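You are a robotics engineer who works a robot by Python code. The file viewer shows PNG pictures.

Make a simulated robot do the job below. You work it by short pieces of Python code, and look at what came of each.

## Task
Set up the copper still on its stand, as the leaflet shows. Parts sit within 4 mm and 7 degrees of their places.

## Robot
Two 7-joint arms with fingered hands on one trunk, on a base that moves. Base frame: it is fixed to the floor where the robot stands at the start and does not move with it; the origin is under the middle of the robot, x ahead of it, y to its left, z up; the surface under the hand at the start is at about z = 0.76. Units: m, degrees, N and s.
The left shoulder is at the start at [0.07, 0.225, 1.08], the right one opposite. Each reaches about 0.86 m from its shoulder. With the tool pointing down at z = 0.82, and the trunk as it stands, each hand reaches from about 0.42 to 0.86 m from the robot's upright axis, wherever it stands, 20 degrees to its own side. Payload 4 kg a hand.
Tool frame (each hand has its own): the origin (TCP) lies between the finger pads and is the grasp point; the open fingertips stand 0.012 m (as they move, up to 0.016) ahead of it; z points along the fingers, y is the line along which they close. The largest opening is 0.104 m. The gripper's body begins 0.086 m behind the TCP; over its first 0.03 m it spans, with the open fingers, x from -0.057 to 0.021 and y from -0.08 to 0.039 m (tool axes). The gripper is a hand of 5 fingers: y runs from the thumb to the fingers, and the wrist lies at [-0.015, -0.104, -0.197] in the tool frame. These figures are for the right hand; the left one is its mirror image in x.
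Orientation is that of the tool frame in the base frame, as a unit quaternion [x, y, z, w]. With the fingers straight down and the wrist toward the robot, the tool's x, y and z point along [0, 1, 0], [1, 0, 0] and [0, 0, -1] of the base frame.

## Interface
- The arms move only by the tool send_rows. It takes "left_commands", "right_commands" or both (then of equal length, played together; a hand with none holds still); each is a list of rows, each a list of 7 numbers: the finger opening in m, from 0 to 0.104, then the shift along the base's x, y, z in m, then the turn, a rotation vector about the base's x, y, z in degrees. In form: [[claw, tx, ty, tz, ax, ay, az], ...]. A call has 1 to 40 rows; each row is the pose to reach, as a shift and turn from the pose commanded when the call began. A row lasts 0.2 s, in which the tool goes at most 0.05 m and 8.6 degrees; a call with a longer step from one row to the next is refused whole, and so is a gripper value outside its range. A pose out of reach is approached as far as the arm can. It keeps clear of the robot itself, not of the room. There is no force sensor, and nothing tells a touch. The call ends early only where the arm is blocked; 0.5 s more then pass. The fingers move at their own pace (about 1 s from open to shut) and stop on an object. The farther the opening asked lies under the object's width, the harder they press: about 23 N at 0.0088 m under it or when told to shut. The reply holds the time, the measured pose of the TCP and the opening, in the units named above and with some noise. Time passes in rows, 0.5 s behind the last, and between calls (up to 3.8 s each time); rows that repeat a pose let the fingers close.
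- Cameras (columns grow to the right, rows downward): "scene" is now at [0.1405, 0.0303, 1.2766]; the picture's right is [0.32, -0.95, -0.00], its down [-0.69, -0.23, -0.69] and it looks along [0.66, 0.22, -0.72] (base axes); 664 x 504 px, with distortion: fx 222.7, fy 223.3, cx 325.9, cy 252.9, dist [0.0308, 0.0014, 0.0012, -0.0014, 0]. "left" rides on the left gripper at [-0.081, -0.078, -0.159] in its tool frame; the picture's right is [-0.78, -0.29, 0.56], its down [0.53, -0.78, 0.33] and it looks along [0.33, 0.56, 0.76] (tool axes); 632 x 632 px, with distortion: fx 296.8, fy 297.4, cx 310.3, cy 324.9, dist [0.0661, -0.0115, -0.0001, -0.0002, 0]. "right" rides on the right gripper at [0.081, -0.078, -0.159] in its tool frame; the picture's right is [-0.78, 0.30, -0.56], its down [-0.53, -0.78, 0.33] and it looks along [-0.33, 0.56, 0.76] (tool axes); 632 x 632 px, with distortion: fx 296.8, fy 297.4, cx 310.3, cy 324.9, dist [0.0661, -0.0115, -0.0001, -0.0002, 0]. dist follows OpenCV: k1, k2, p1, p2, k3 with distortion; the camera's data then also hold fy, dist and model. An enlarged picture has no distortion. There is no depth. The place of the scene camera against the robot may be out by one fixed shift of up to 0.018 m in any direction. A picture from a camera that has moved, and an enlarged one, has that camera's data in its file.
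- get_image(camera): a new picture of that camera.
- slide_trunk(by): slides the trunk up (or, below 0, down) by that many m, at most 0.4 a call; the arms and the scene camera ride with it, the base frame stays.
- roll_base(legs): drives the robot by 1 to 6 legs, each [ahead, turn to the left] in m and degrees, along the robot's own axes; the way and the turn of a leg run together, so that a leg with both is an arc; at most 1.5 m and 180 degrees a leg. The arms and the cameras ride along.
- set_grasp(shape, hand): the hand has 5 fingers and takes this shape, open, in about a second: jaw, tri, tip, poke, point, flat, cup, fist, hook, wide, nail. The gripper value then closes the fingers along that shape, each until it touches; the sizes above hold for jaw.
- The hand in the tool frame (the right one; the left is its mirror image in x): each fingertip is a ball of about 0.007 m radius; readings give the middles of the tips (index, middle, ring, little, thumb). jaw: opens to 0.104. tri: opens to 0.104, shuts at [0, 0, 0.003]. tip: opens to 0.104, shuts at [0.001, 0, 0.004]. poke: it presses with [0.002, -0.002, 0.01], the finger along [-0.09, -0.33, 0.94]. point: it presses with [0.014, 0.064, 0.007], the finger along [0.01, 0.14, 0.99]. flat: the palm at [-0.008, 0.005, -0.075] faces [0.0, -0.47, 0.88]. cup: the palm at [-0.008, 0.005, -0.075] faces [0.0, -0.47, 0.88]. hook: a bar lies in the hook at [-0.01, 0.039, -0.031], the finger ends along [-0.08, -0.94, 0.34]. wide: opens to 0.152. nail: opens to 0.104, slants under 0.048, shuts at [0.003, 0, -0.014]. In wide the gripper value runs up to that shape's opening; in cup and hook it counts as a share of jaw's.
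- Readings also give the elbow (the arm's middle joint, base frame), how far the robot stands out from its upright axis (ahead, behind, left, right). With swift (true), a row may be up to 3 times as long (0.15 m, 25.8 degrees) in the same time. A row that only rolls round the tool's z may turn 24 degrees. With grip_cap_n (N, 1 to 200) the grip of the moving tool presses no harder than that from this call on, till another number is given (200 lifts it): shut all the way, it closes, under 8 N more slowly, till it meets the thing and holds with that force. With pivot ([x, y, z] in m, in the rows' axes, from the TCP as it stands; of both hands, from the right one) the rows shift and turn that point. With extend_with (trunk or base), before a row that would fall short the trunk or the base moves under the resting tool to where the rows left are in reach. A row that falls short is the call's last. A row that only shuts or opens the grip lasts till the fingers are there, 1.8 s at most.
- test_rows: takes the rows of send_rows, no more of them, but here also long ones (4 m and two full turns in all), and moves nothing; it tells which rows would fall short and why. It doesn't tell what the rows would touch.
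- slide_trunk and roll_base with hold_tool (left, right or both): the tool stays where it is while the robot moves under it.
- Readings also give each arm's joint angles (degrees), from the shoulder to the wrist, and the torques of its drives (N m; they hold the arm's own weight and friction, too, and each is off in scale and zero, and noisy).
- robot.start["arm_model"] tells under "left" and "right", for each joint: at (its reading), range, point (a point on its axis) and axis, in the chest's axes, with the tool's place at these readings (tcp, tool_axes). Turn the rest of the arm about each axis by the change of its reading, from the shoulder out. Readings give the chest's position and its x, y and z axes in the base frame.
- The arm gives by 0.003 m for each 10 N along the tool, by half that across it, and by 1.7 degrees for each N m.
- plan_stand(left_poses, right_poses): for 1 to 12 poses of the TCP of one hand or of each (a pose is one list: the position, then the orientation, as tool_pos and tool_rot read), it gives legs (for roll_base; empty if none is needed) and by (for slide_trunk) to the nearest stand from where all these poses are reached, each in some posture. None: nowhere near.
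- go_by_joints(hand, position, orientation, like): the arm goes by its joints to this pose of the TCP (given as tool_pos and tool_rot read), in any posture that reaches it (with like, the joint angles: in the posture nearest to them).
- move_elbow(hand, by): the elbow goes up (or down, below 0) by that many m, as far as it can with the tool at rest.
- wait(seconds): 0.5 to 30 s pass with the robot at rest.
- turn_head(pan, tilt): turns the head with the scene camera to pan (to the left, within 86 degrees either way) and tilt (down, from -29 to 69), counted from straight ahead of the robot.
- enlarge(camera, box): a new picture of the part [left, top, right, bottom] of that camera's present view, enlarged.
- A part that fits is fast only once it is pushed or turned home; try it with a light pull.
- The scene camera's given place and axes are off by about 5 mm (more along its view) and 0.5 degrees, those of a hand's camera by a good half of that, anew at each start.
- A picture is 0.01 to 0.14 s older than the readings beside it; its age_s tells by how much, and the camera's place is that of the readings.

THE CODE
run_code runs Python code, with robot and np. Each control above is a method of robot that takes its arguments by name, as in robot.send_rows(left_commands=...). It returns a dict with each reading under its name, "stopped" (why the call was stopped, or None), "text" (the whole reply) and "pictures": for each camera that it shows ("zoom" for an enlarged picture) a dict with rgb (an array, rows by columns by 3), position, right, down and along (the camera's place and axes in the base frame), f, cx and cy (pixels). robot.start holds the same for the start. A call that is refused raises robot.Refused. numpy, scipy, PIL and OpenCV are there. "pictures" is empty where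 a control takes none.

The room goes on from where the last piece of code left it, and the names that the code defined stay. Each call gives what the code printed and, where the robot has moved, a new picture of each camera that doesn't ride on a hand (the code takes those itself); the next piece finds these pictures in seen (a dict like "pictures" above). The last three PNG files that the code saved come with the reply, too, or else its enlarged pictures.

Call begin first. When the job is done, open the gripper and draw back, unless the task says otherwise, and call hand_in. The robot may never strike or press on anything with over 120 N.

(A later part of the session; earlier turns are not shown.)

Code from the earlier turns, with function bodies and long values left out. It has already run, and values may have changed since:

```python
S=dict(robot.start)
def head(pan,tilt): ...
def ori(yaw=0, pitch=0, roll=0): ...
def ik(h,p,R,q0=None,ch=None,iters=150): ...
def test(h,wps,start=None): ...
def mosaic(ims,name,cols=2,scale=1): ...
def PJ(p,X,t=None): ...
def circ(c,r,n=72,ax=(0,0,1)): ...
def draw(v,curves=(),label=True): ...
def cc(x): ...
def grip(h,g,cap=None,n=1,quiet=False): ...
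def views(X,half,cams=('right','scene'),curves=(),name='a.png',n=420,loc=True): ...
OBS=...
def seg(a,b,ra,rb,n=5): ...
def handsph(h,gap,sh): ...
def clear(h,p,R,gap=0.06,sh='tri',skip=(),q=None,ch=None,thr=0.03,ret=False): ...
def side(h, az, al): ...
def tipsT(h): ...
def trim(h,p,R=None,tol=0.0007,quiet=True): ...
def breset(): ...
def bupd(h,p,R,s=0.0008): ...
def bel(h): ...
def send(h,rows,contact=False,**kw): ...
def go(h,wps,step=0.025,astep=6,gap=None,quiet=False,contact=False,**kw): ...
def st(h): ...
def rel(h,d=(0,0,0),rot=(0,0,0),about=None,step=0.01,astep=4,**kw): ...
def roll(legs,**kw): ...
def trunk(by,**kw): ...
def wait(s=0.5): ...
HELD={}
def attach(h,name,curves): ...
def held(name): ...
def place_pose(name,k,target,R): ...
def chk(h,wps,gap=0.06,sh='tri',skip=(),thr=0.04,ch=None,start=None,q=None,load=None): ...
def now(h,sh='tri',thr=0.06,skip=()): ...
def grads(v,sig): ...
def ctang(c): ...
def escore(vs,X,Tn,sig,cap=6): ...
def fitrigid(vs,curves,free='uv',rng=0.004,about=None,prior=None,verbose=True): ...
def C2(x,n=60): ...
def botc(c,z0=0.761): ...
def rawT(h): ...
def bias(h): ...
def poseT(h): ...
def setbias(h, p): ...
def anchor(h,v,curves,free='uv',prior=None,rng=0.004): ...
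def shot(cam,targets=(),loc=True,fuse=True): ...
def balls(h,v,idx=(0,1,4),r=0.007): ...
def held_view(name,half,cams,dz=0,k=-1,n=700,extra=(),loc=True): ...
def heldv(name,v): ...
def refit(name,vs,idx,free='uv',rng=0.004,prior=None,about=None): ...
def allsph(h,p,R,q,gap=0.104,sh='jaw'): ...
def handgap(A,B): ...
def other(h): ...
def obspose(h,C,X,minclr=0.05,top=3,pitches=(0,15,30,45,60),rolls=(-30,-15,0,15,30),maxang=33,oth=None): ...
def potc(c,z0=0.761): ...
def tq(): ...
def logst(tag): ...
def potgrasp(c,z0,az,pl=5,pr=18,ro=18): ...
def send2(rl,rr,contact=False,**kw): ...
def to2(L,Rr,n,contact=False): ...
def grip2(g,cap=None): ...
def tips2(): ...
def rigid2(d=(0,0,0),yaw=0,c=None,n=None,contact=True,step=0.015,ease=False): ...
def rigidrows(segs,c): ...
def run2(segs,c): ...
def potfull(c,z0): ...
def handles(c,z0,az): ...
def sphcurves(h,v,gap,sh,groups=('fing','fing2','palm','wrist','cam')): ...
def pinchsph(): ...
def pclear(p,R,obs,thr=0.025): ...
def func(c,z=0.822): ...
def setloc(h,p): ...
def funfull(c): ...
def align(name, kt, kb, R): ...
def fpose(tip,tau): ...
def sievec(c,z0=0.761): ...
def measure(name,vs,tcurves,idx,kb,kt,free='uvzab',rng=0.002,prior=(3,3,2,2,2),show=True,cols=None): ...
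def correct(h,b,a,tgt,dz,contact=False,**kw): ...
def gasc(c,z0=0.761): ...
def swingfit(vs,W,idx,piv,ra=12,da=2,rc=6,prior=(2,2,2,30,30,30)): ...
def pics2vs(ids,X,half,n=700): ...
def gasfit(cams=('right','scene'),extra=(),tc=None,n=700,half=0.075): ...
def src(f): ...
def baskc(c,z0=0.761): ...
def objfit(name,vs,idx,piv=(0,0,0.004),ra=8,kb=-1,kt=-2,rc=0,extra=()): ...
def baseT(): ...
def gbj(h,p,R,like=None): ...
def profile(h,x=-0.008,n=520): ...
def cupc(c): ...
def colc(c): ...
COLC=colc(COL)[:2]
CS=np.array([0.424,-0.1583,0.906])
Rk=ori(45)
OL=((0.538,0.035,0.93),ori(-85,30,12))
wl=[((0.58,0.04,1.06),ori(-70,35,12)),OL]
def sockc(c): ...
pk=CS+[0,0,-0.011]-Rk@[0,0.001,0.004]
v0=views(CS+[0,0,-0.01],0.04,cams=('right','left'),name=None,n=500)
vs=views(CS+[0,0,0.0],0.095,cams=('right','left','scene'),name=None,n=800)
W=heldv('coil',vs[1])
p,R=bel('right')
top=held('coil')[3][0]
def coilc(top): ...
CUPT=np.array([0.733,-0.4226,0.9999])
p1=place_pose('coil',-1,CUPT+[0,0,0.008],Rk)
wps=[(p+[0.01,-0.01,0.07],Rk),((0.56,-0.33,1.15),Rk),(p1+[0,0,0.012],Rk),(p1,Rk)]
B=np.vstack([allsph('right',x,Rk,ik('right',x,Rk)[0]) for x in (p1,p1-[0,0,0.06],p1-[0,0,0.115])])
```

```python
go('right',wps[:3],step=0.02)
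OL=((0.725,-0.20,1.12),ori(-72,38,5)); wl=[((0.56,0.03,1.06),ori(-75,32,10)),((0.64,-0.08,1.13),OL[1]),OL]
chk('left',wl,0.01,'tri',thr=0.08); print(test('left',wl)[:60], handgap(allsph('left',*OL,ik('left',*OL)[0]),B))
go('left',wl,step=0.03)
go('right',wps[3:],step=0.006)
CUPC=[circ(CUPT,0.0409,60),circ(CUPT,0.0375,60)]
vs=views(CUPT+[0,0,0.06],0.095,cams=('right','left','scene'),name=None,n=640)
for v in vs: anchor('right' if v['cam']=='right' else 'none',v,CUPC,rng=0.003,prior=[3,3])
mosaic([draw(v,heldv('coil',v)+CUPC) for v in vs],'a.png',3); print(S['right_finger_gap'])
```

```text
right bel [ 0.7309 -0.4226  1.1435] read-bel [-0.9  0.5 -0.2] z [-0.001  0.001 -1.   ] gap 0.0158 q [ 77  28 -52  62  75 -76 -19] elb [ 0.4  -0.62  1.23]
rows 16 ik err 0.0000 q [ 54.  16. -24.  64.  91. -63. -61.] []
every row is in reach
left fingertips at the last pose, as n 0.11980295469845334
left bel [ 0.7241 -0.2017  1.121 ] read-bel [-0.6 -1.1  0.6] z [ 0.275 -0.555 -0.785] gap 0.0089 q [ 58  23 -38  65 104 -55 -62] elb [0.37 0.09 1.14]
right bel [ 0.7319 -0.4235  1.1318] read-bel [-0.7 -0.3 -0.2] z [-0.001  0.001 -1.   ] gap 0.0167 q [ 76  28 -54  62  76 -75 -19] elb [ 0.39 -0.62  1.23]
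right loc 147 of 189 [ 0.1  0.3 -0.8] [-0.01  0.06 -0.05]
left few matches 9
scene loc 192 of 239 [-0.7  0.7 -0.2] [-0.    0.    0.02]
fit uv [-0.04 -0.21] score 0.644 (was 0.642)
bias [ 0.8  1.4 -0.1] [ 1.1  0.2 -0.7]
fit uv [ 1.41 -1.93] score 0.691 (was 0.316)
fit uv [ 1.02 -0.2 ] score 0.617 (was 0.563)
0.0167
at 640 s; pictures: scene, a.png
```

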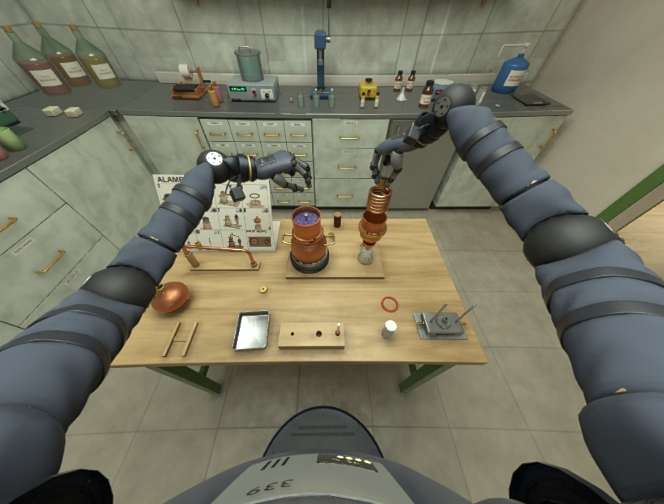

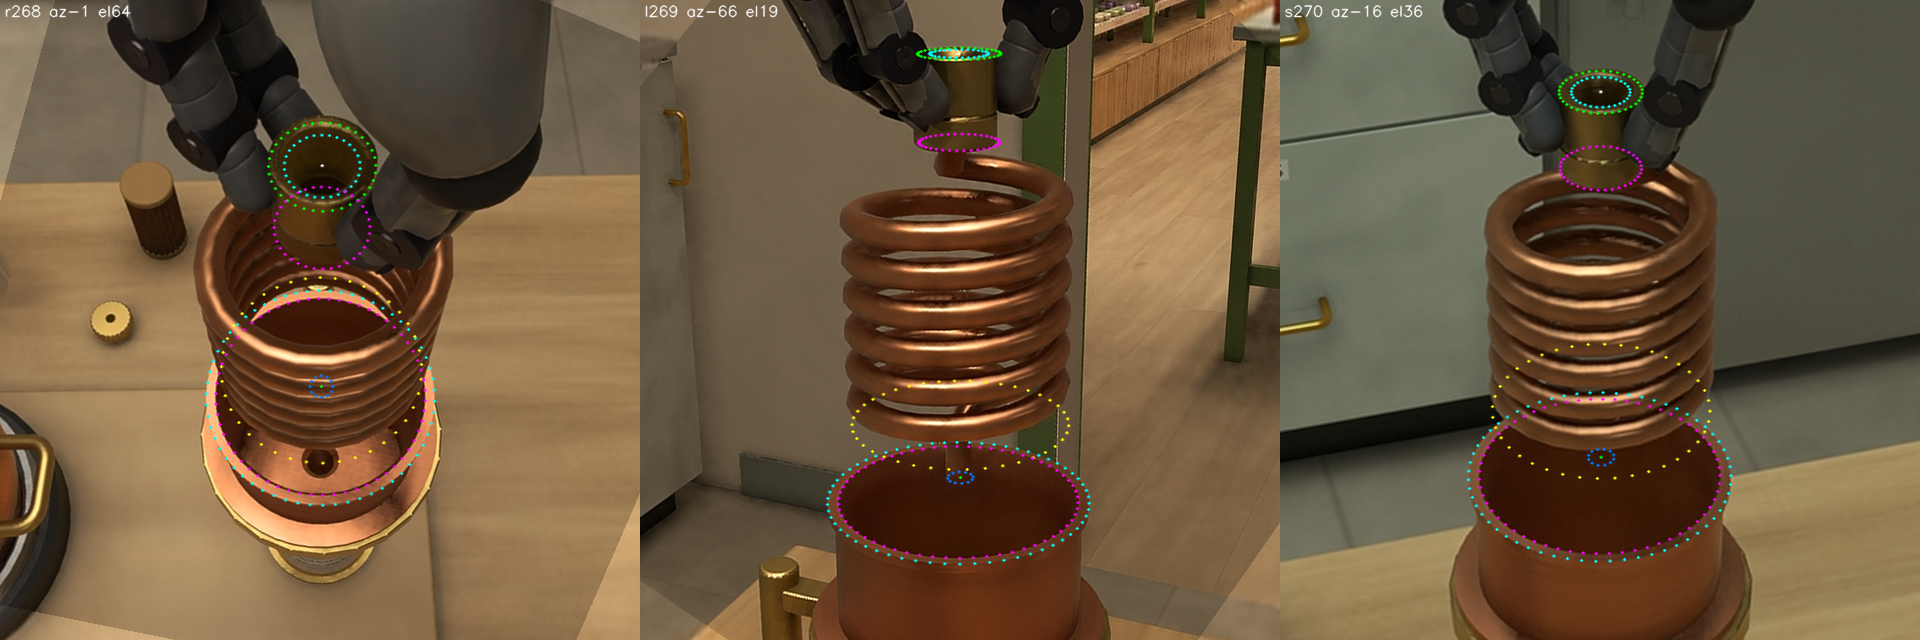

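```python
rel('right',(-0.0004,0,-0.03),step=0.008); rel('right',(0,0,-0.055),step=0.008,contact=True)
vs=views(CUPT+[0,0,0.02],0.06,cams=('right','left','scene'),name=None,n=640)
for v in vs: anchor('right' if v['cam']=='right' else 'none',v,CUPC,rng=0.003,prior=[3,3])
x=refit('coil',vs,[0,2],'uvz',0.002); print(held('coil')[-2])
mosaic([draw(v,heldv('coil',v)[:3]+CUPC) for v in vs],'a.png',3); print(S['right_finger_gap'])
```

```text
right bel [ 0.7319 -0.4236  1.1009] read-bel [ 0.7 -0.3  0.1] z [-0.003 -0.001 -1.   ] gap 0.0167 q [ 74  28 -54  62  75 -72 -20] elb [ 0.39 -0.62  1.22]
right bel [ 0.7319 -0.4236  1.0459] read-bel [0.1 0.3 0.2] z [-0.003 -0.001 -1.   ] gap 0.0163 q [ 68  28 -54  62  74 -67 -22] elb [ 0.38 -0.62  1.19]
right loc 161 of 204 [0.4 0.  0.3] [-0.01 -0.05 -0.1 ]
left few matches 8
scene loc 206 of 253 [-0.7  0.9 -0.4] [-0.    0.    0.02]
fit uv [-0.1   0.04] score 0.523 (was 0.519)
bias [0.8 1.7 0.1] [ 1.3  0.1 -0.3]
fit uv [ 1.16 -0.98] score 0.502 (was 0.229)
fit uv [0.78 0.07] score 0.539 (was 0.429)
fit uvz [ 1.61 -0.18  0.52] score 0.463 (was 0.262)
[[ 0.7348 -0.4235  1.0536]]
0.0163
at 643 s; pictures: scene, a.png
```

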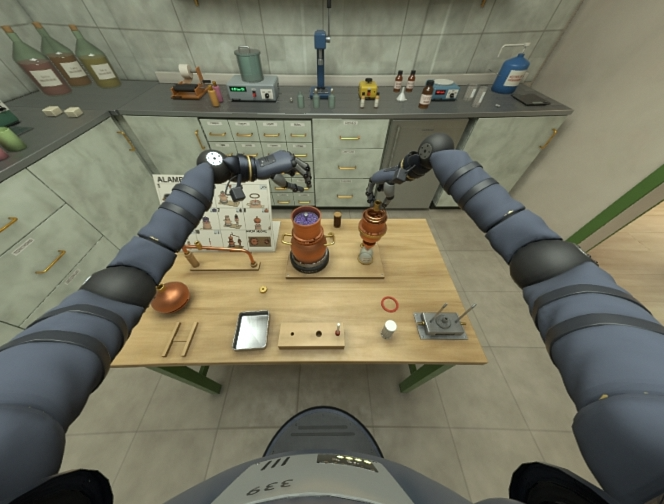

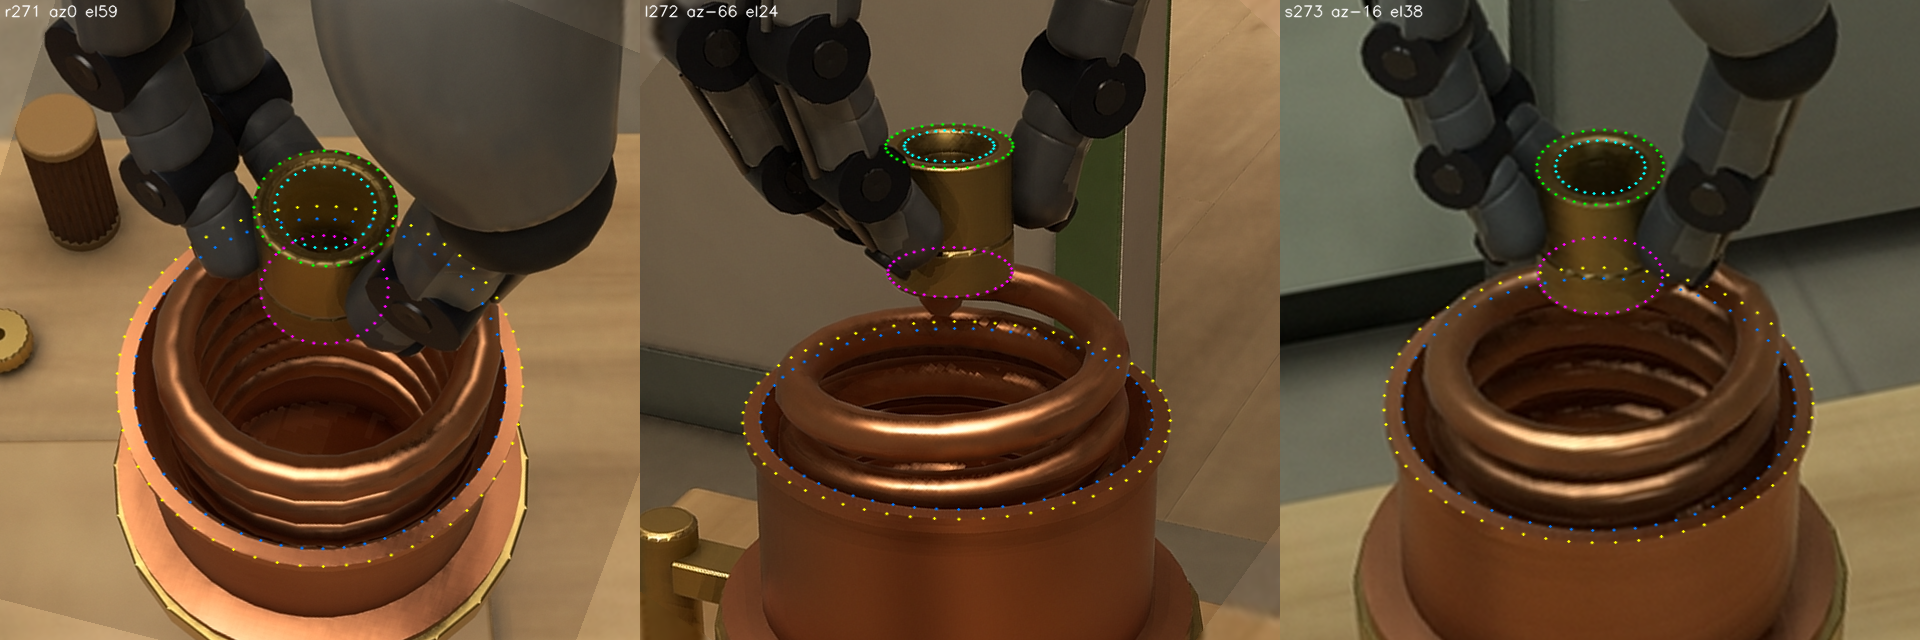

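```python
def track(name,idx,X,half,anc,cams=('right','left','scene'),free='uvz',n=560,k=-2):
    vs=views(X,half,cams=cams,name=None,n=n,loc=False)
    import io,contextlib
    with contextlib.redirect_stdout(io.StringIO()):
        for v in vs: anchor(v['cam'] if v['cam']==HELD[name][0] else 'none',v,anc,rng=0.003,prior=[3,3])
        x=refit(name,vs,idx,free,0.001)
    print(S['clock'],'at',heldv(name,vs[0])[k].mean(0),'slip',(x[:3]*1000).round(1),'gap',S[HELD[name][0]+'_finger_gap']); return vs
rel('right',(-0.0016,0.0006,-0.002),step=0.004,contact=True)
rel('right',(0,0,-0.012),step=0.004,contact=True); vs=track('coil',[0,2],CUPT+[0,0,0.01],0.06,CUPC)
rel('right',(0,0,-0.010),step=0.003,contact=True); vs=track('coil',[0,2],CUPT+[0,0,0.01],0.06,CUPC)
mosaic([draw(v,heldv('coil',v)[:3]+CUPC) for v in vs],'a.png',3)
```

```text
right bel [ 0.7308 -0.4234  1.0441] read-bel [ 0.3 -0.2  0.5] z [-0.002 -0.    -1.   ] gap 0.0163 q [ 68  28 -54  62  74 -67 -22] elb [ 0.38 -0.62  1.19]
right bel [ 0.7308 -0.4234  1.0321] read-bel [1.5 0.8 0.4] z [-0.002 -0.    -1.   ] gap 0.0163 q [ 67  28 -54  61  74 -66 -23] elb [ 0.38 -0.62  1.18]
644.9 at [ 0.7339 -0.4232  1.0396] slip [-0.2  0.  -0.1] gap 0.0163
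right bel [ 0.7317 -0.4237  1.0222] read-bel [0.1 0.4 0.1] z [-0.003  0.    -1.   ] gap 0.0163 q [ 66  28 -54  61  73 -65 -23] elb [ 0.38 -0.62  1.18]
646.1 at [ 0.7336 -0.4225  1.0289] slip [ 0.2  0.  -0.6] gap 0.0163
at 646 s; pictures: scene, a.png
```

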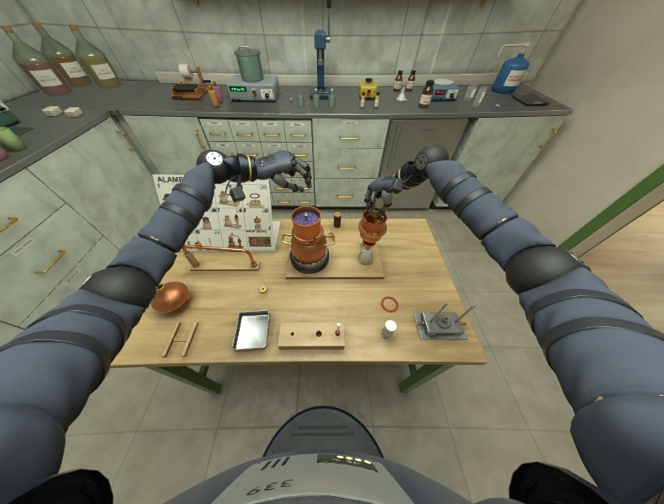

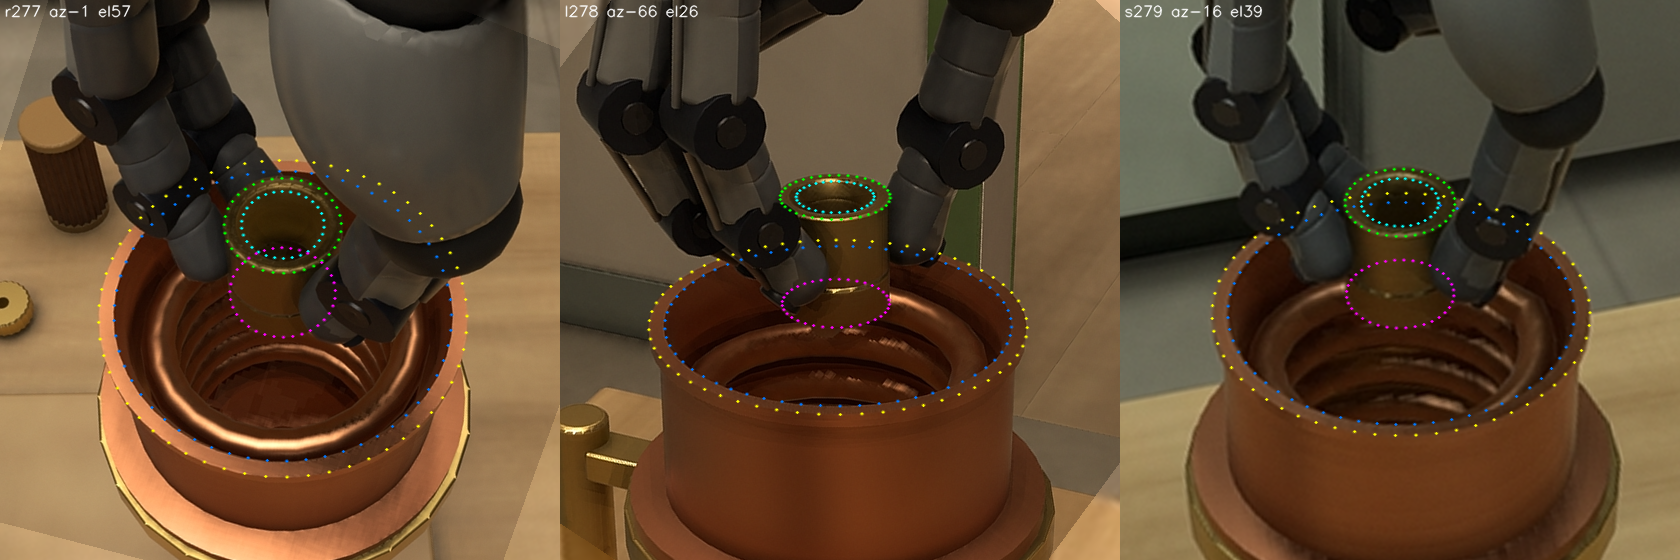

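```python
for i in range(2):
    rel('right',(-0.0002,0,-0.002),step=0.002,contact=True,quiet=True); vs=track('coil',[0,2],CUPT+[0,0,0.01],0.06,CUPC); print(S['right_joint torques'])
mosaic([draw(v,heldv('coil',v)[:3]+CUPC) for v in vs],'a.png',3)
```

```text
646.6 at [ 0.733  -0.4224  1.0279] slip [-0.5  0.1  1. ] gap 0.0163
[20.82, 2.11, 6.99, 6.34, 0.22, 0.88, -0.06]
647.2 at [ 0.7329 -0.4228  1.0261] slip [-0.1 -0.   0.1] gap 0.0163
[20.36, 1.45, 6.82, 6.07, 0.2, 0.84, -0.11]
at 647 s; pictures: scene, a.png
```

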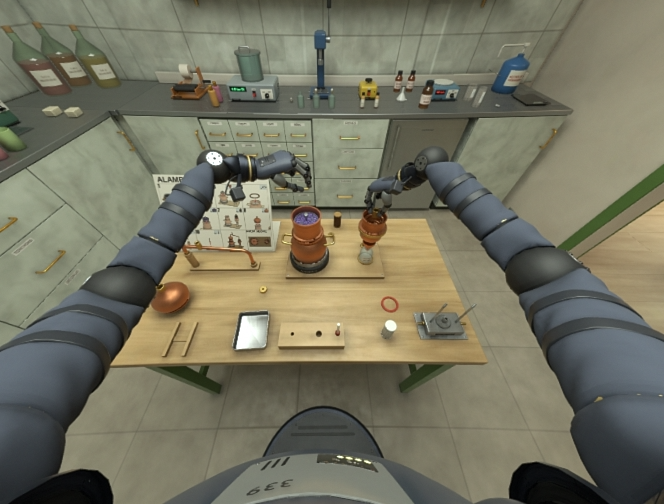

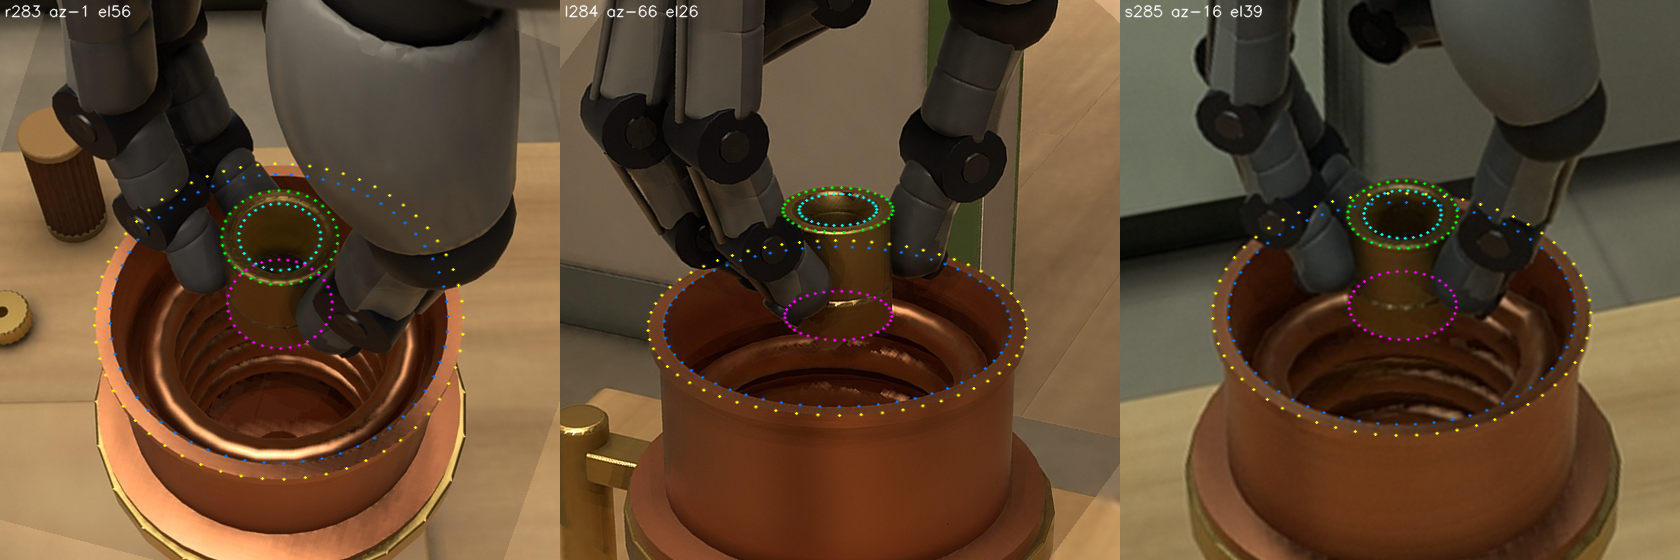

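```python
rel('right',(0,0,-0.0015),step=0.002,contact=True,quiet=True); vs=track('coil',[0,2],CUPT+[0,0,0.01],0.06,CUPC); print(S['right_joint torques'])
mosaic([draw(v,heldv('coil',v)[:3]+CUPC) for v in vs],'a.png',3)
```

```text
647.6 at [ 0.7335 -0.4229  1.0258] slip [ 0.  -0.4  0.9] gap 0.0163
[19.48, 0.26, 6.36, 5.1, 0.15, 0.74, -0.15]
at 648 s; pictures: scene, a.png
```

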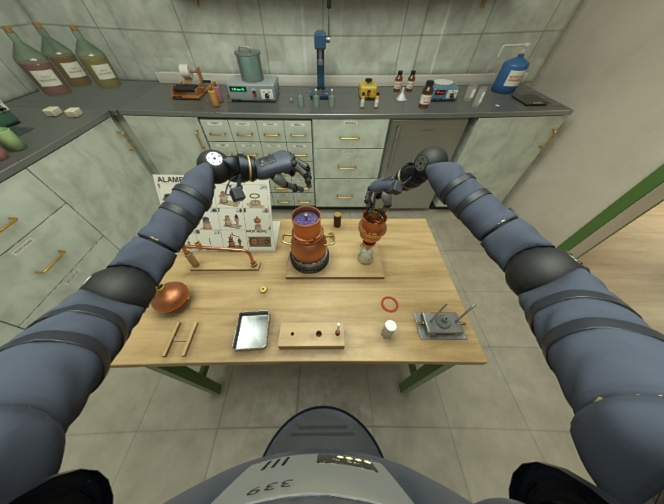

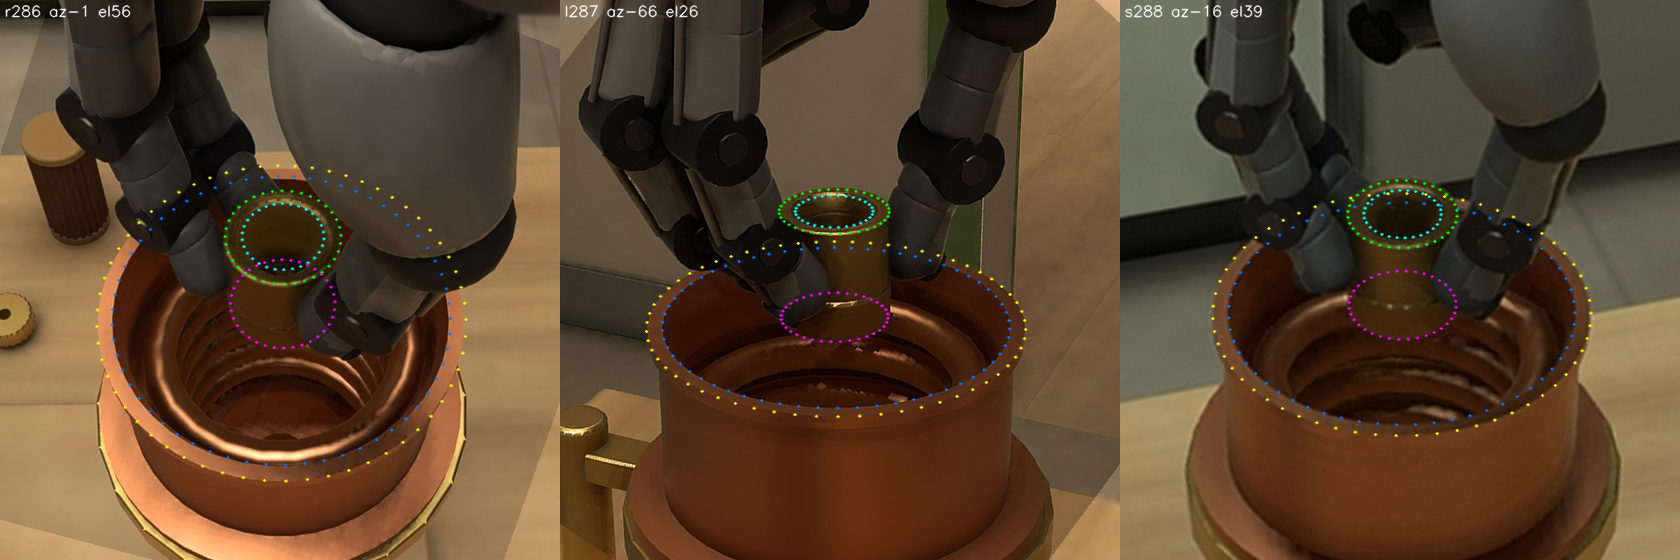

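```python
rel('right',(0,0,0.001),step=0.002,contact=True,quiet=True)
grip('right',0.026); grip('right',0.045)
rel('right',(0,0,0.02),step=0.005); rel('right',(0,-0.005,0.03),step=0.012)
vs=views(CUPT+[0,0,0.01],0.06,cams=('right','left','scene'),name=None,n=640)
for v in vs: anchor('none',v,CUPC,rng=0.003,prior=[3,3])
c1=np.array([0.733,-0.4226,1.026]); x,F=fitrigid(vs,[coilc(c1)[i] for i in (0,2)],'uvzab',0.002,prior=[3,3,3,1,1]); KW=[F(c) for c in coilc(c1)]; print(KW[-2],KW[-1])
mosaic([draw(v,KW[:3]+CUPC) for v in vs],'a.png',3)
```

```text
gap 0.0258 [[0.0086, 0.0194, 0.0039], [-0.0084, 0.0206, 0.0038], [-0.025, -0.0057, -0.0585], [-0.0366, -0.0075, -0.0659], [0.0003, -0.0202, 0.0033]]
gap 0.0446 [[0.0092, 0.0303, 0.0042], [-0.008, 0.0294, 0.0042], [-0.025, -0.0071, -0.0566], [-0.0352, -0.0077, -0.0614], [0.0003, -0.0311, 0.0027]]
right bel [ 0.7315 -0.4232  1.0374] read-bel [-1.1 -0.5 -2.7] z [-0.002  0.    -1.   ] gap 0.0449 q [ 67  28 -53  62  73 -67 -22] elb [ 0.38 -0.62  1.18]
right bel [ 0.7312 -0.4283  1.0673] read-bel [-1.2 -0.3 -0.5] z [-0.001 -0.001 -1.   ] gap 0.0449 q [ 70  29 -54  63  75 -69 -21] elb [ 0.38 -0.62  1.2 ]
right loc 160 of 204 [-0.9 -0.   1.2] [ 0.03 -0.03 -0.02]
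left few matches 7
scene loc 211 of 261 [-0.4  1.  -0.3] [-0.01  0.02  0.01]
fit uv [-0.21 -0.1 ] score 0.684 (was 0.639)
fit uv [0.77 0.13] score 0.609 (was 0.355)
fit uv [1.15 0.01] score 0.626 (was 0.367)
fit uvzab [-0.75 -0.71 -0.18  0.09 -0.74] score 0.475 (was 0.299)
[[ 0.7321 -0.4233  1.0258]] [[ 0.7338 -0.4231  0.8948]]
at 652 s; pictures: scene, a.png
```

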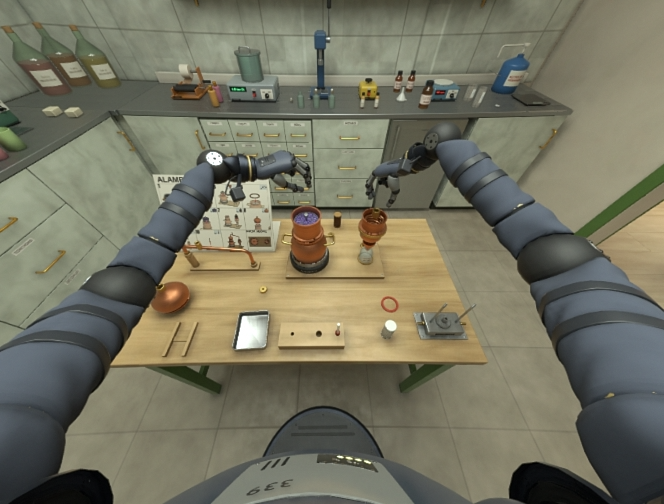

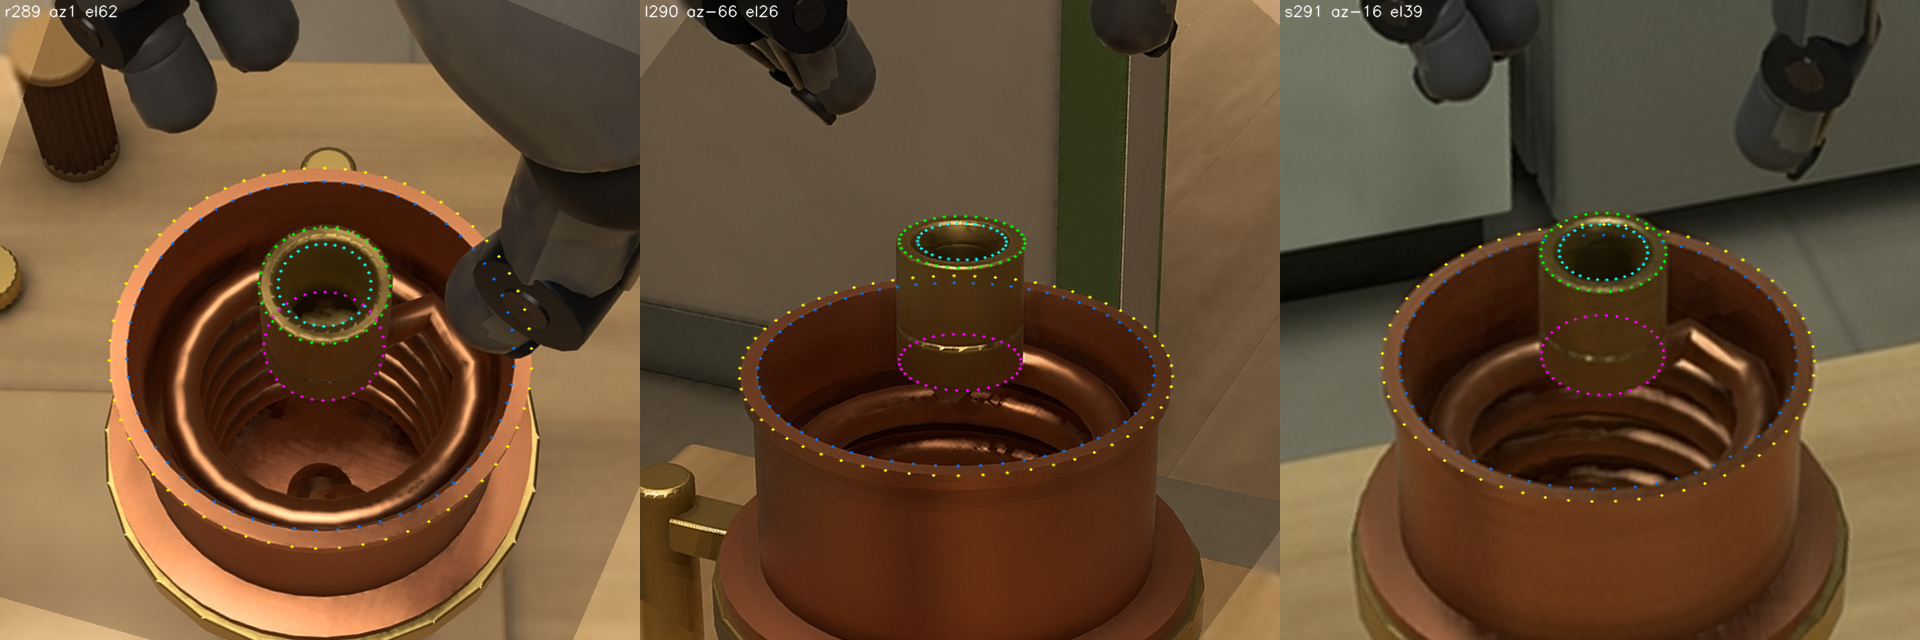

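```python
KS=np.array([0.7323,-0.4233,1.0258]); OBS['coils']=(0.7323,-0.4233,0.012,0.99,1.026)
go('right',[((0.72,-0.44,1.10),Rk),((0.62,-0.44,1.12),Rk)],step=0.03)
DS=np.array([0.5551,0.2653,0.861]); Rd=ori(-25); pd=DS+[0,0,-0.007]-Rd@[0,0.001,0.004]
wl=[((0.64,-0.05,1.13),ori(-55,25,0)),((0.56,0.2,1.02),ori(-30,5,0)),(pd+[0,0,0.04],Rd),(pd,Rd)]
chk('left',wl,0.05,'tri',skip=('dome',),thr=0.07); print(test('left',wl)[:60])
go('left',[w+(0.05,) for w in wl[:3]],step=0.03)
head(25,45)
vs=views(DS+[0,0,-0.04],0.075,cams=('left','scene'),name=None,n=800)
anchor('left',vs[0],sockc(DS)[:1],rng=0.003)
mosaic([draw(v,sockc(DS)+balls('left',v)) for v in vs],'a.png',2)
```

```text
right bel [ 0.6202 -0.4404  1.1192] read-bel [ 0.3 -0.7 -1.2] z [-0.001 -0.001 -1.   ] gap 0.0449 q [ 65  46 -50  96  77 -76  -4] elb [ 0.33 -0.7   1.2 ]
rows 23 ik err 0.0000 q [ 16.  55. -14.  66.  84. -54. -48.] []
every row is in reach
left fingertips at the last pose, as n
left bel [0.5544 0.2653 0.8984] read-bel [ 0.1 -0.2  0.2] z [-0.003 -0.001 -1.   ] gap 0.0483 q [ 27  69 -38  71 100 -46 -44] elb [0.17 0.28 1.18]
left loc 224 of 282 [ 1.4 -0.   0.8] [ 0.01 -0.   -0.01]
scene loc 239 of 296 [-1.5  0.6 -0.1] [ 0.  0. -0.]
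fit uv [-0.04  0.2 ] score 0.593 (was 0.569)
bias [ 1.4 -0.8  0.2] [1.1 0.2 0.9]
at 660 s; pictures: scene, a.png
```

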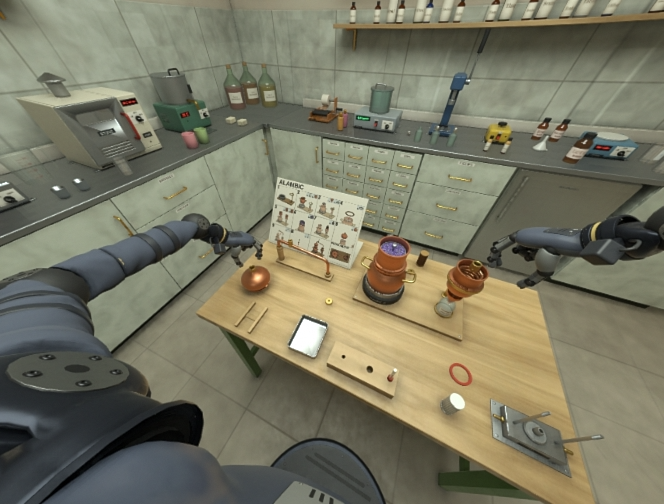

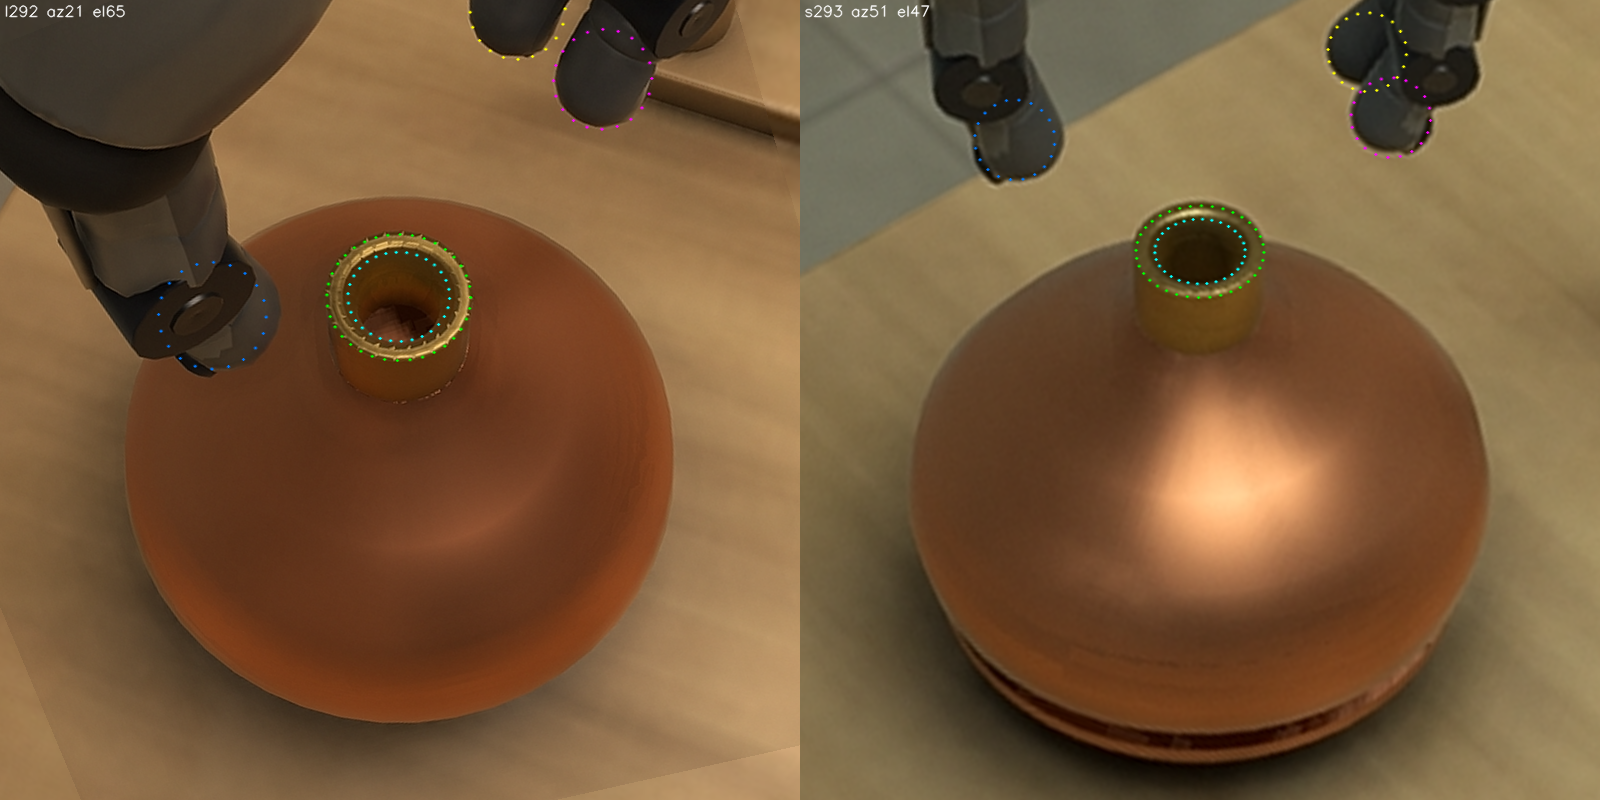

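```python
pd=DS+[0,0,-0.007]-Rd@[0,0.001,0.004]
go('left',[(pd+[0,0,0.012],Rd)],step=0.015); go('left',[(pd,Rd)],step=0.006)
v0=views(DS+[0,0,-0.01],0.04,cams=('left',),name=None,n=500)
x=anchor('left',v0[0],sockc(DS)[:1],rng=0.002)
if np.linalg.norm(bel('left')[0]-pd)>0.0007: go('left',[(pd,Rd)],step=0.003,contact=True)
grip('left',0.03,cap=16); grip('left',0.006,cap=16)
def domec(top):
    top=np.array(top,float); return sockc(top)+[circ(top+[0,0,-0.0154],0.0116,36),np.array([top]),np.array([top+[0,0,-0.1]])]
attach('left','dome',domec(DS))
rel('left',(0,0,0.010),step=0.004,contact=True)
vs=views(DS+[0,0,-0.03],0.075,cams=('left','scene'),name=None,n=700); x=refit('dome',vs,[0,2],'uvz',0.002); print(heldv('dome',vs[0])[-2],S['left_finger_gap'])
wait(4)
vs=views(DS+[0,0,-0.03],0.075,cams=('left','scene'),name=None,n=700); x=refit('dome',vs,[0,2],'uvz',0.002); print(heldv('dome',vs[0])[-2],S['left_finger_gap'])
mosaic([draw(v,heldv('dome',v)) for v in vs],'a.png',2)
```

```text
left bel [0.5543 0.2658 0.8701] read-bel [0.6 0.3 0.4] z [ 0.  0. -1.] gap 0.0483 q [ 26  66 -40  68 102 -42 -48] elb [0.18 0.27 1.17]
left bel [0.5542 0.2659 0.8577] read-bel [ 0.1  0.9 -1.5] z [ 0.001  0.001 -1.   ] gap 0.0483 q [ 26  65 -40  66 102 -42 -49] elb [0.18 0.27 1.16]
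left loc 165 of 210 [-0.5  0.1 -1. ] [ 0.04  0.05 -0.06]
fit uv [0.62 0.7 ] score 0.643 (was 0.401)
bias [-0.5 -0.6  0.7] [ 0.1 -2.   0.8]
left bel [0.5542 0.2657 0.858 ] read-bel [-0.8 -0.2  1.2] z [-0. -0. -1.] gap 0.0483 q [ 26  65 -40  66 102 -42 -48] elb [0.18 0.27 1.16]
gap 0.0281 [[-0.0075, 0.0208, 0.0045], [0.0091, 0.0211, 0.0035], [0.0251, -0.0071, -0.0561], [0.0365, -0.0081, -0.0616], [0.0005, -0.021, 0.0029]]
gap 0.0183 [[-0.0084, 0.0147, 0.0038], [0.0083, 0.0159, 0.0025], [0.025, -0.0055, -0.0647], [0.0361, -0.0069, -0.0697], [-0.0008, -0.0154, 0.0017]]
left bel [0.5542 0.2657 0.868 ] read-bel [ 0.5 -0.2  1.1] z [-0. -0. -1.] gap 0.0184 q [ 26  66 -40  68 101 -42 -47] elb [0.18 0.27 1.17]
left loc 170 of 223 [0.1 0.3 0.8] [-0. -0.  0.]
scene loc 233 of 278 [-1.   0.6 -0.2] [-0. -0.  0.]
fit uvz [0.93 0.57 0.08] score 0.390 (was 0.229)
[[0.5561 0.2662 0.8721]] 0.0184
left loc 178 of 221 [0.  0.1 0.1] [-0.   -0.02  0.  ]
scene loc 236 of 284 [-1.2  0.7 -0.4] [ 0.01  0.   -0.  ]
fit uvz [-0.01  0.38 -0.31] score 0.401 (was 0.350)
[[0.5561 0.2665 0.8715]] 0.0179
at 671 s; pictures: scene, a.png
```

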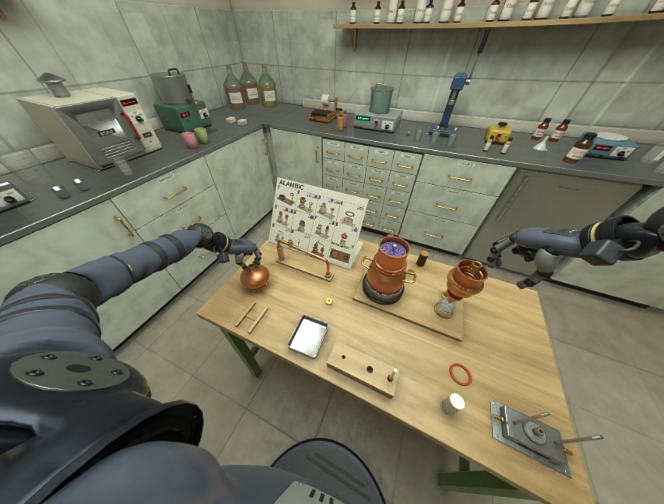

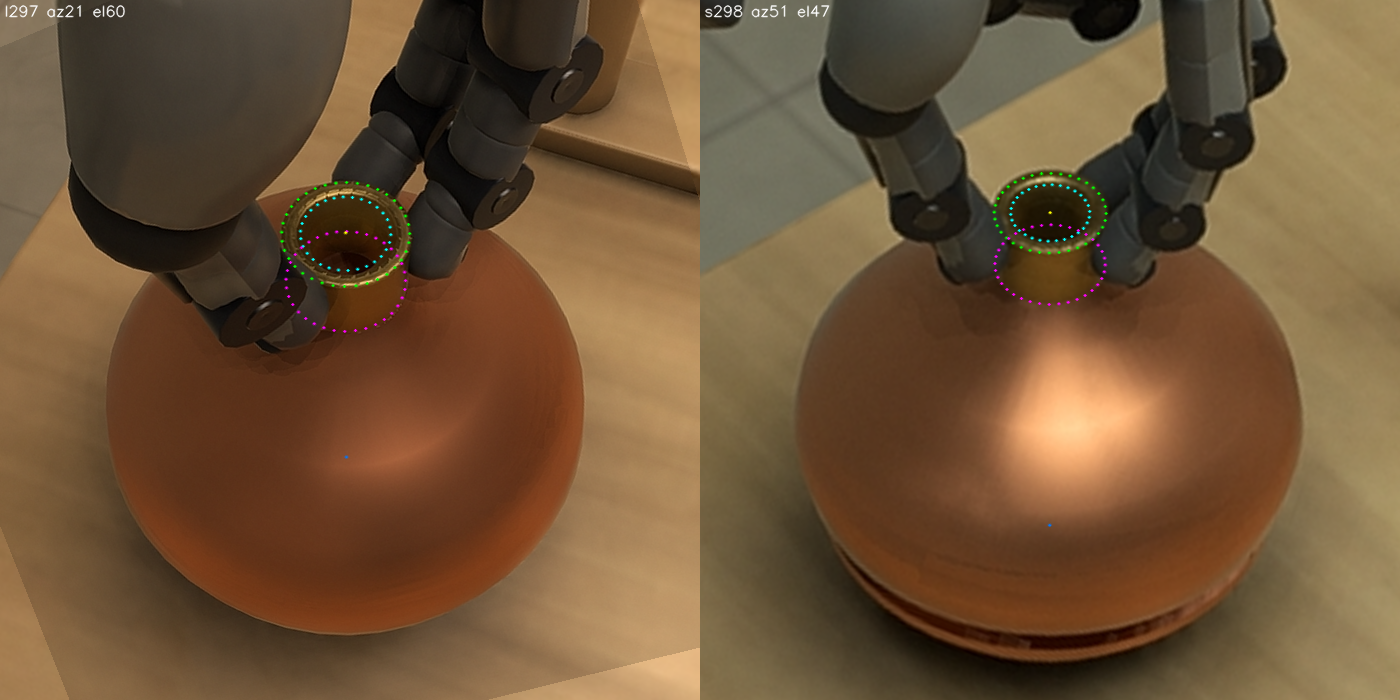

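```python
OBS.pop('dome'); COLT=np.array([0.7333,-0.1976,1.0021])
R1=ori(-45); p1=place_pose('dome',-1,COLT+[0,0,0.016],R1); print(p1)
p,R=bel('left')
wl=[(p+[0,0,0.08],R),((0.56,0.12,1.10),ori(-35)),((0.62,-0.06,1.135),R1),(p1+[0,0,0.015],R1),(p1,R1)]
h_,cs=HELD['dome']; HELD['domeb']=('left',[((circ(held('dome')[3][0]+[0,0,-z],0.056,24))-p)@R for z in (0.05,0.075,0.1)])
chk('left',wl,0.02,'tri',load='domeb',thr=0.06); print(test('left',wl)[:60])
B=np.vstack([allsph('left',x,R1,ik('left',x,R1)[0]) for x in (p1,p1-[0,0,0.03])]+[np.r_[COLT+[0,0,0.05],0.065][None]])
for C in [(0.55,-0.45,1.09),(0.52,-0.42,1.07),(0.58,-0.48,1.12),(0.60,-0.52,1.13)]:
    print(C); o=obspose('right',C,COLT+[0,0,0.02],oth=B,top=2,pitches=(0,15,30,45,60,75))
```

```text
[ 0.7314 -0.1975  1.1153]
rows 25 ik err 0.0000 q [ 82.  18. -68.  60.  77. -66.  -7.] [(9, 'col', 'LOAD', 24), (34, 'rest', 'LOAD', 0), (37, 'table', 'LOAD', 0)]
every row is in reach
left fingertips at the last pose, as n
(0.55, -0.45, 1.09)
(90, 60, -30) [ 0.701 -0.325  1.106] [ 37.  13. -10.  69. 111. -60. -94.] hand gap 0.061
(0.52, -0.42, 1.07)
(0.58, -0.48, 1.12)
(105, 45, -30) [ 0.693 -0.32   1.103] [ 50.  17. -21.  58. 110. -75. -96.] hand gap 0.052
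(105, 60, -30) [ 0.693 -0.32   1.136] [ 48.  12. -10.  54. 115. -78. -95.] hand gap 0.063
(0.6, -0.52, 1.13)
(105, 60, -30) [ 0.713 -0.36   1.146] [ 55.  14.  -9.  43. 115. -84. -98.] hand gap 0.092
at 671 s; pictures: scene
```

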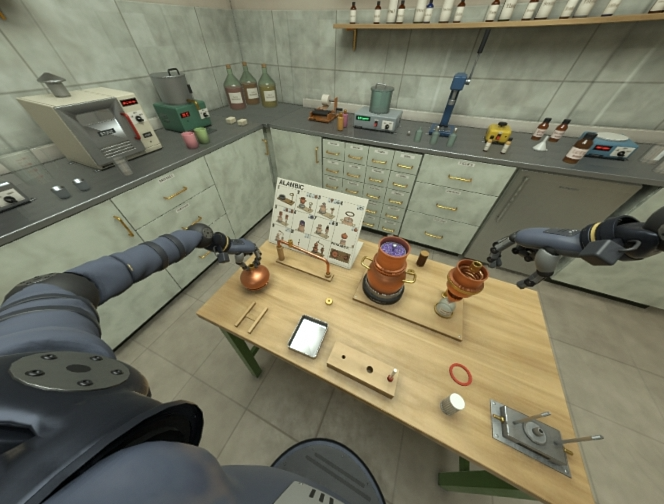

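```python
for C in [(0.48,-0.50,1.10),(0.52,-0.56,1.12),(0.45,-0.48,1.07),(0.50,-0.52,1.14)]:
    print(C); o=obspose('right',C,COLT+[0,0,0.02],oth=B,top=3,pitches=(15,30,45,60),minclr=0.06)
```

```text
(0.48, -0.5, 1.1)
(75, 15, 15) [ 0.545 -0.394  0.948] [ 41.  40. -44.  81. 104. -71. -54.] hand gap 0.145
(60, 60, 0) [ 0.639 -0.385  1.085] [ 23.  23.  -6.  86. 111. -55. -74.] hand gap 0.124
(45, 60, 15) [ 0.641 -0.389  1.077] [ 21.  22.  -5.  86. 111. -53. -69.] hand gap 0.125
(0.52, -0.56, 1.12)
(75, 30, -30) [ 0.696 -0.487  1.071] [ 38.  44. -27.  83. 102. -47. -78.] hand gap 0.169
(60, 45, -15) [ 0.699 -0.49   1.078] [ 32.  37. -14.  80. 106. -48. -73.] hand gap 0.186
(75, 45, -30) [ 0.698 -0.478  1.103] [ 32.  35. -12.  81. 107. -51. -83.] hand gap 0.180
(0.45, -0.48, 1.07)
(60, 45, -15) [ 0.629 -0.41   1.028] [ 20.  42. -25.  98. 104. -28. -68.] hand gap 0.119
(60, 45, -30) [ 0.643 -0.447  1.053] [ 31.  58. -47. 104.  56.   0. -17.] hand gap 0.150
(75, 45, -30) [ 0.628 -0.398  1.053] [ 20.  39. -21. 100. 105. -33. -80.] hand gap 0.115
(0.5, -0.52, 1.14)
(45, 45, 0) [ 0.676 -0.457  1.079] [ 29.  42. -21.  90. 102. -36. -52.] hand gap 0.163
(75, 30, -30) [ 0.676 -0.447  1.091] [ 40.  47. -33.  92.  97. -41. -67.] hand gap 0.139
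(45, 45, 15) [ 0.652 -0.418  1.068] [ 29.  34. -17.  85. 107. -50. -53.] hand gap 0.130
at 671 s; pictures: none, as the robot has not moved
```

```python
OR=((0.63,-0.39,1.09),ori(60,57,0)); chk('right',[OR],0.045,'tri',thr=0.08); print(test('right',[OR])[:60]); go('right',[OR],step=0.03)
head(5,40)
go('left',wl[:1],step=0.015)
vs=views(held('dome')[3][0]+[0,0,-0.03],0.075,cams=('left',),name=None,n=700); x=refit('dome',vs,[0,2],'uvz',0.002)
go('left',wl[1:4],step=0.02) and go('left',wl[4:],step=0.006)
vs=views(COLT+[0,0,0.05],0.085,cams=('left','right','scene'),name=None,n=640)
for v in vs: anchor('left' if v['cam']=='left' else 'none',v,COLC,rng=0.003,prior=[3,3])
mosaic([draw(v,heldv('dome',v)+COLC) for v in vs],'a.png',3); print(S['left_finger_gap'])
```

```text
rows 6 ik err 0.0000 q [ 23.  27.  -9.  90. 111. -53. -70.] []
every row is in reach
right fingertips at the last pose, as 
right bel [ 0.6294 -0.3899  1.0894] read-bel [-0.3  0.1 -0.3] z [ 0.422  0.727 -0.543] gap 0.0449 q [ 24  34 -18  90 121 -45 -75] elb [ 0.23 -0.66  1.05]
left bel [0.5542 0.2655 0.9482] read-bel [-0.2 -1.2 -1. ] z [-0.001  0.002 -1.   ] gap 0.0177 q [ 28  74 -38  77 100 -47 -38] elb [0.16 0.28 1.21]
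left loc 251 of 294 [ 0.1  0.5 -0.8] [-0.01  0.01  0.1 ]
fit uvz [-0.76 -0.34  0.91] score 0.419 (was 0.368)
left bel [ 0.7311 -0.1974  1.1301] read-bel [-0.2  0.  -0.1] z [ 0.001  0.001 -1.   ] gap 0.0172 q [ 76  15 -53  60  66 -74 -10] elb [0.42 0.04 1.23]
left bel [ 0.7315 -0.1974  1.1145] read-bel [ 0.2  0.2 -1.3] z [ 0.001  0.001 -1.   ] gap 0.0166 q [ 76  15 -54  60  67 -72 -10] elb [0.42 0.04 1.22]
left loc 161 of 217 [-0.   0.9 -0.3] [-0.05 -0.07 -0.01]
right loc 42 of 76 [ 0.5 -0.3 -0.3] [-0.05 -0.05 -0.02]
scene loc 180 of 231 [-0.2  0.9 -0. ] [-0.01  0.    0.  ]
fit uv [ 0.12 -0.6 ] score 0.230 (was 0.214)
bias [-0.7  1.  -0.8] [0.  1.7 1.4]
fit uv [ 0.07 -0.21] score 0.537 (was 0.531)
fit uv [1.2  0.18] score 0.413 (was 0.281)
0.0166
at 684 s; pictures: scene, a.png
```

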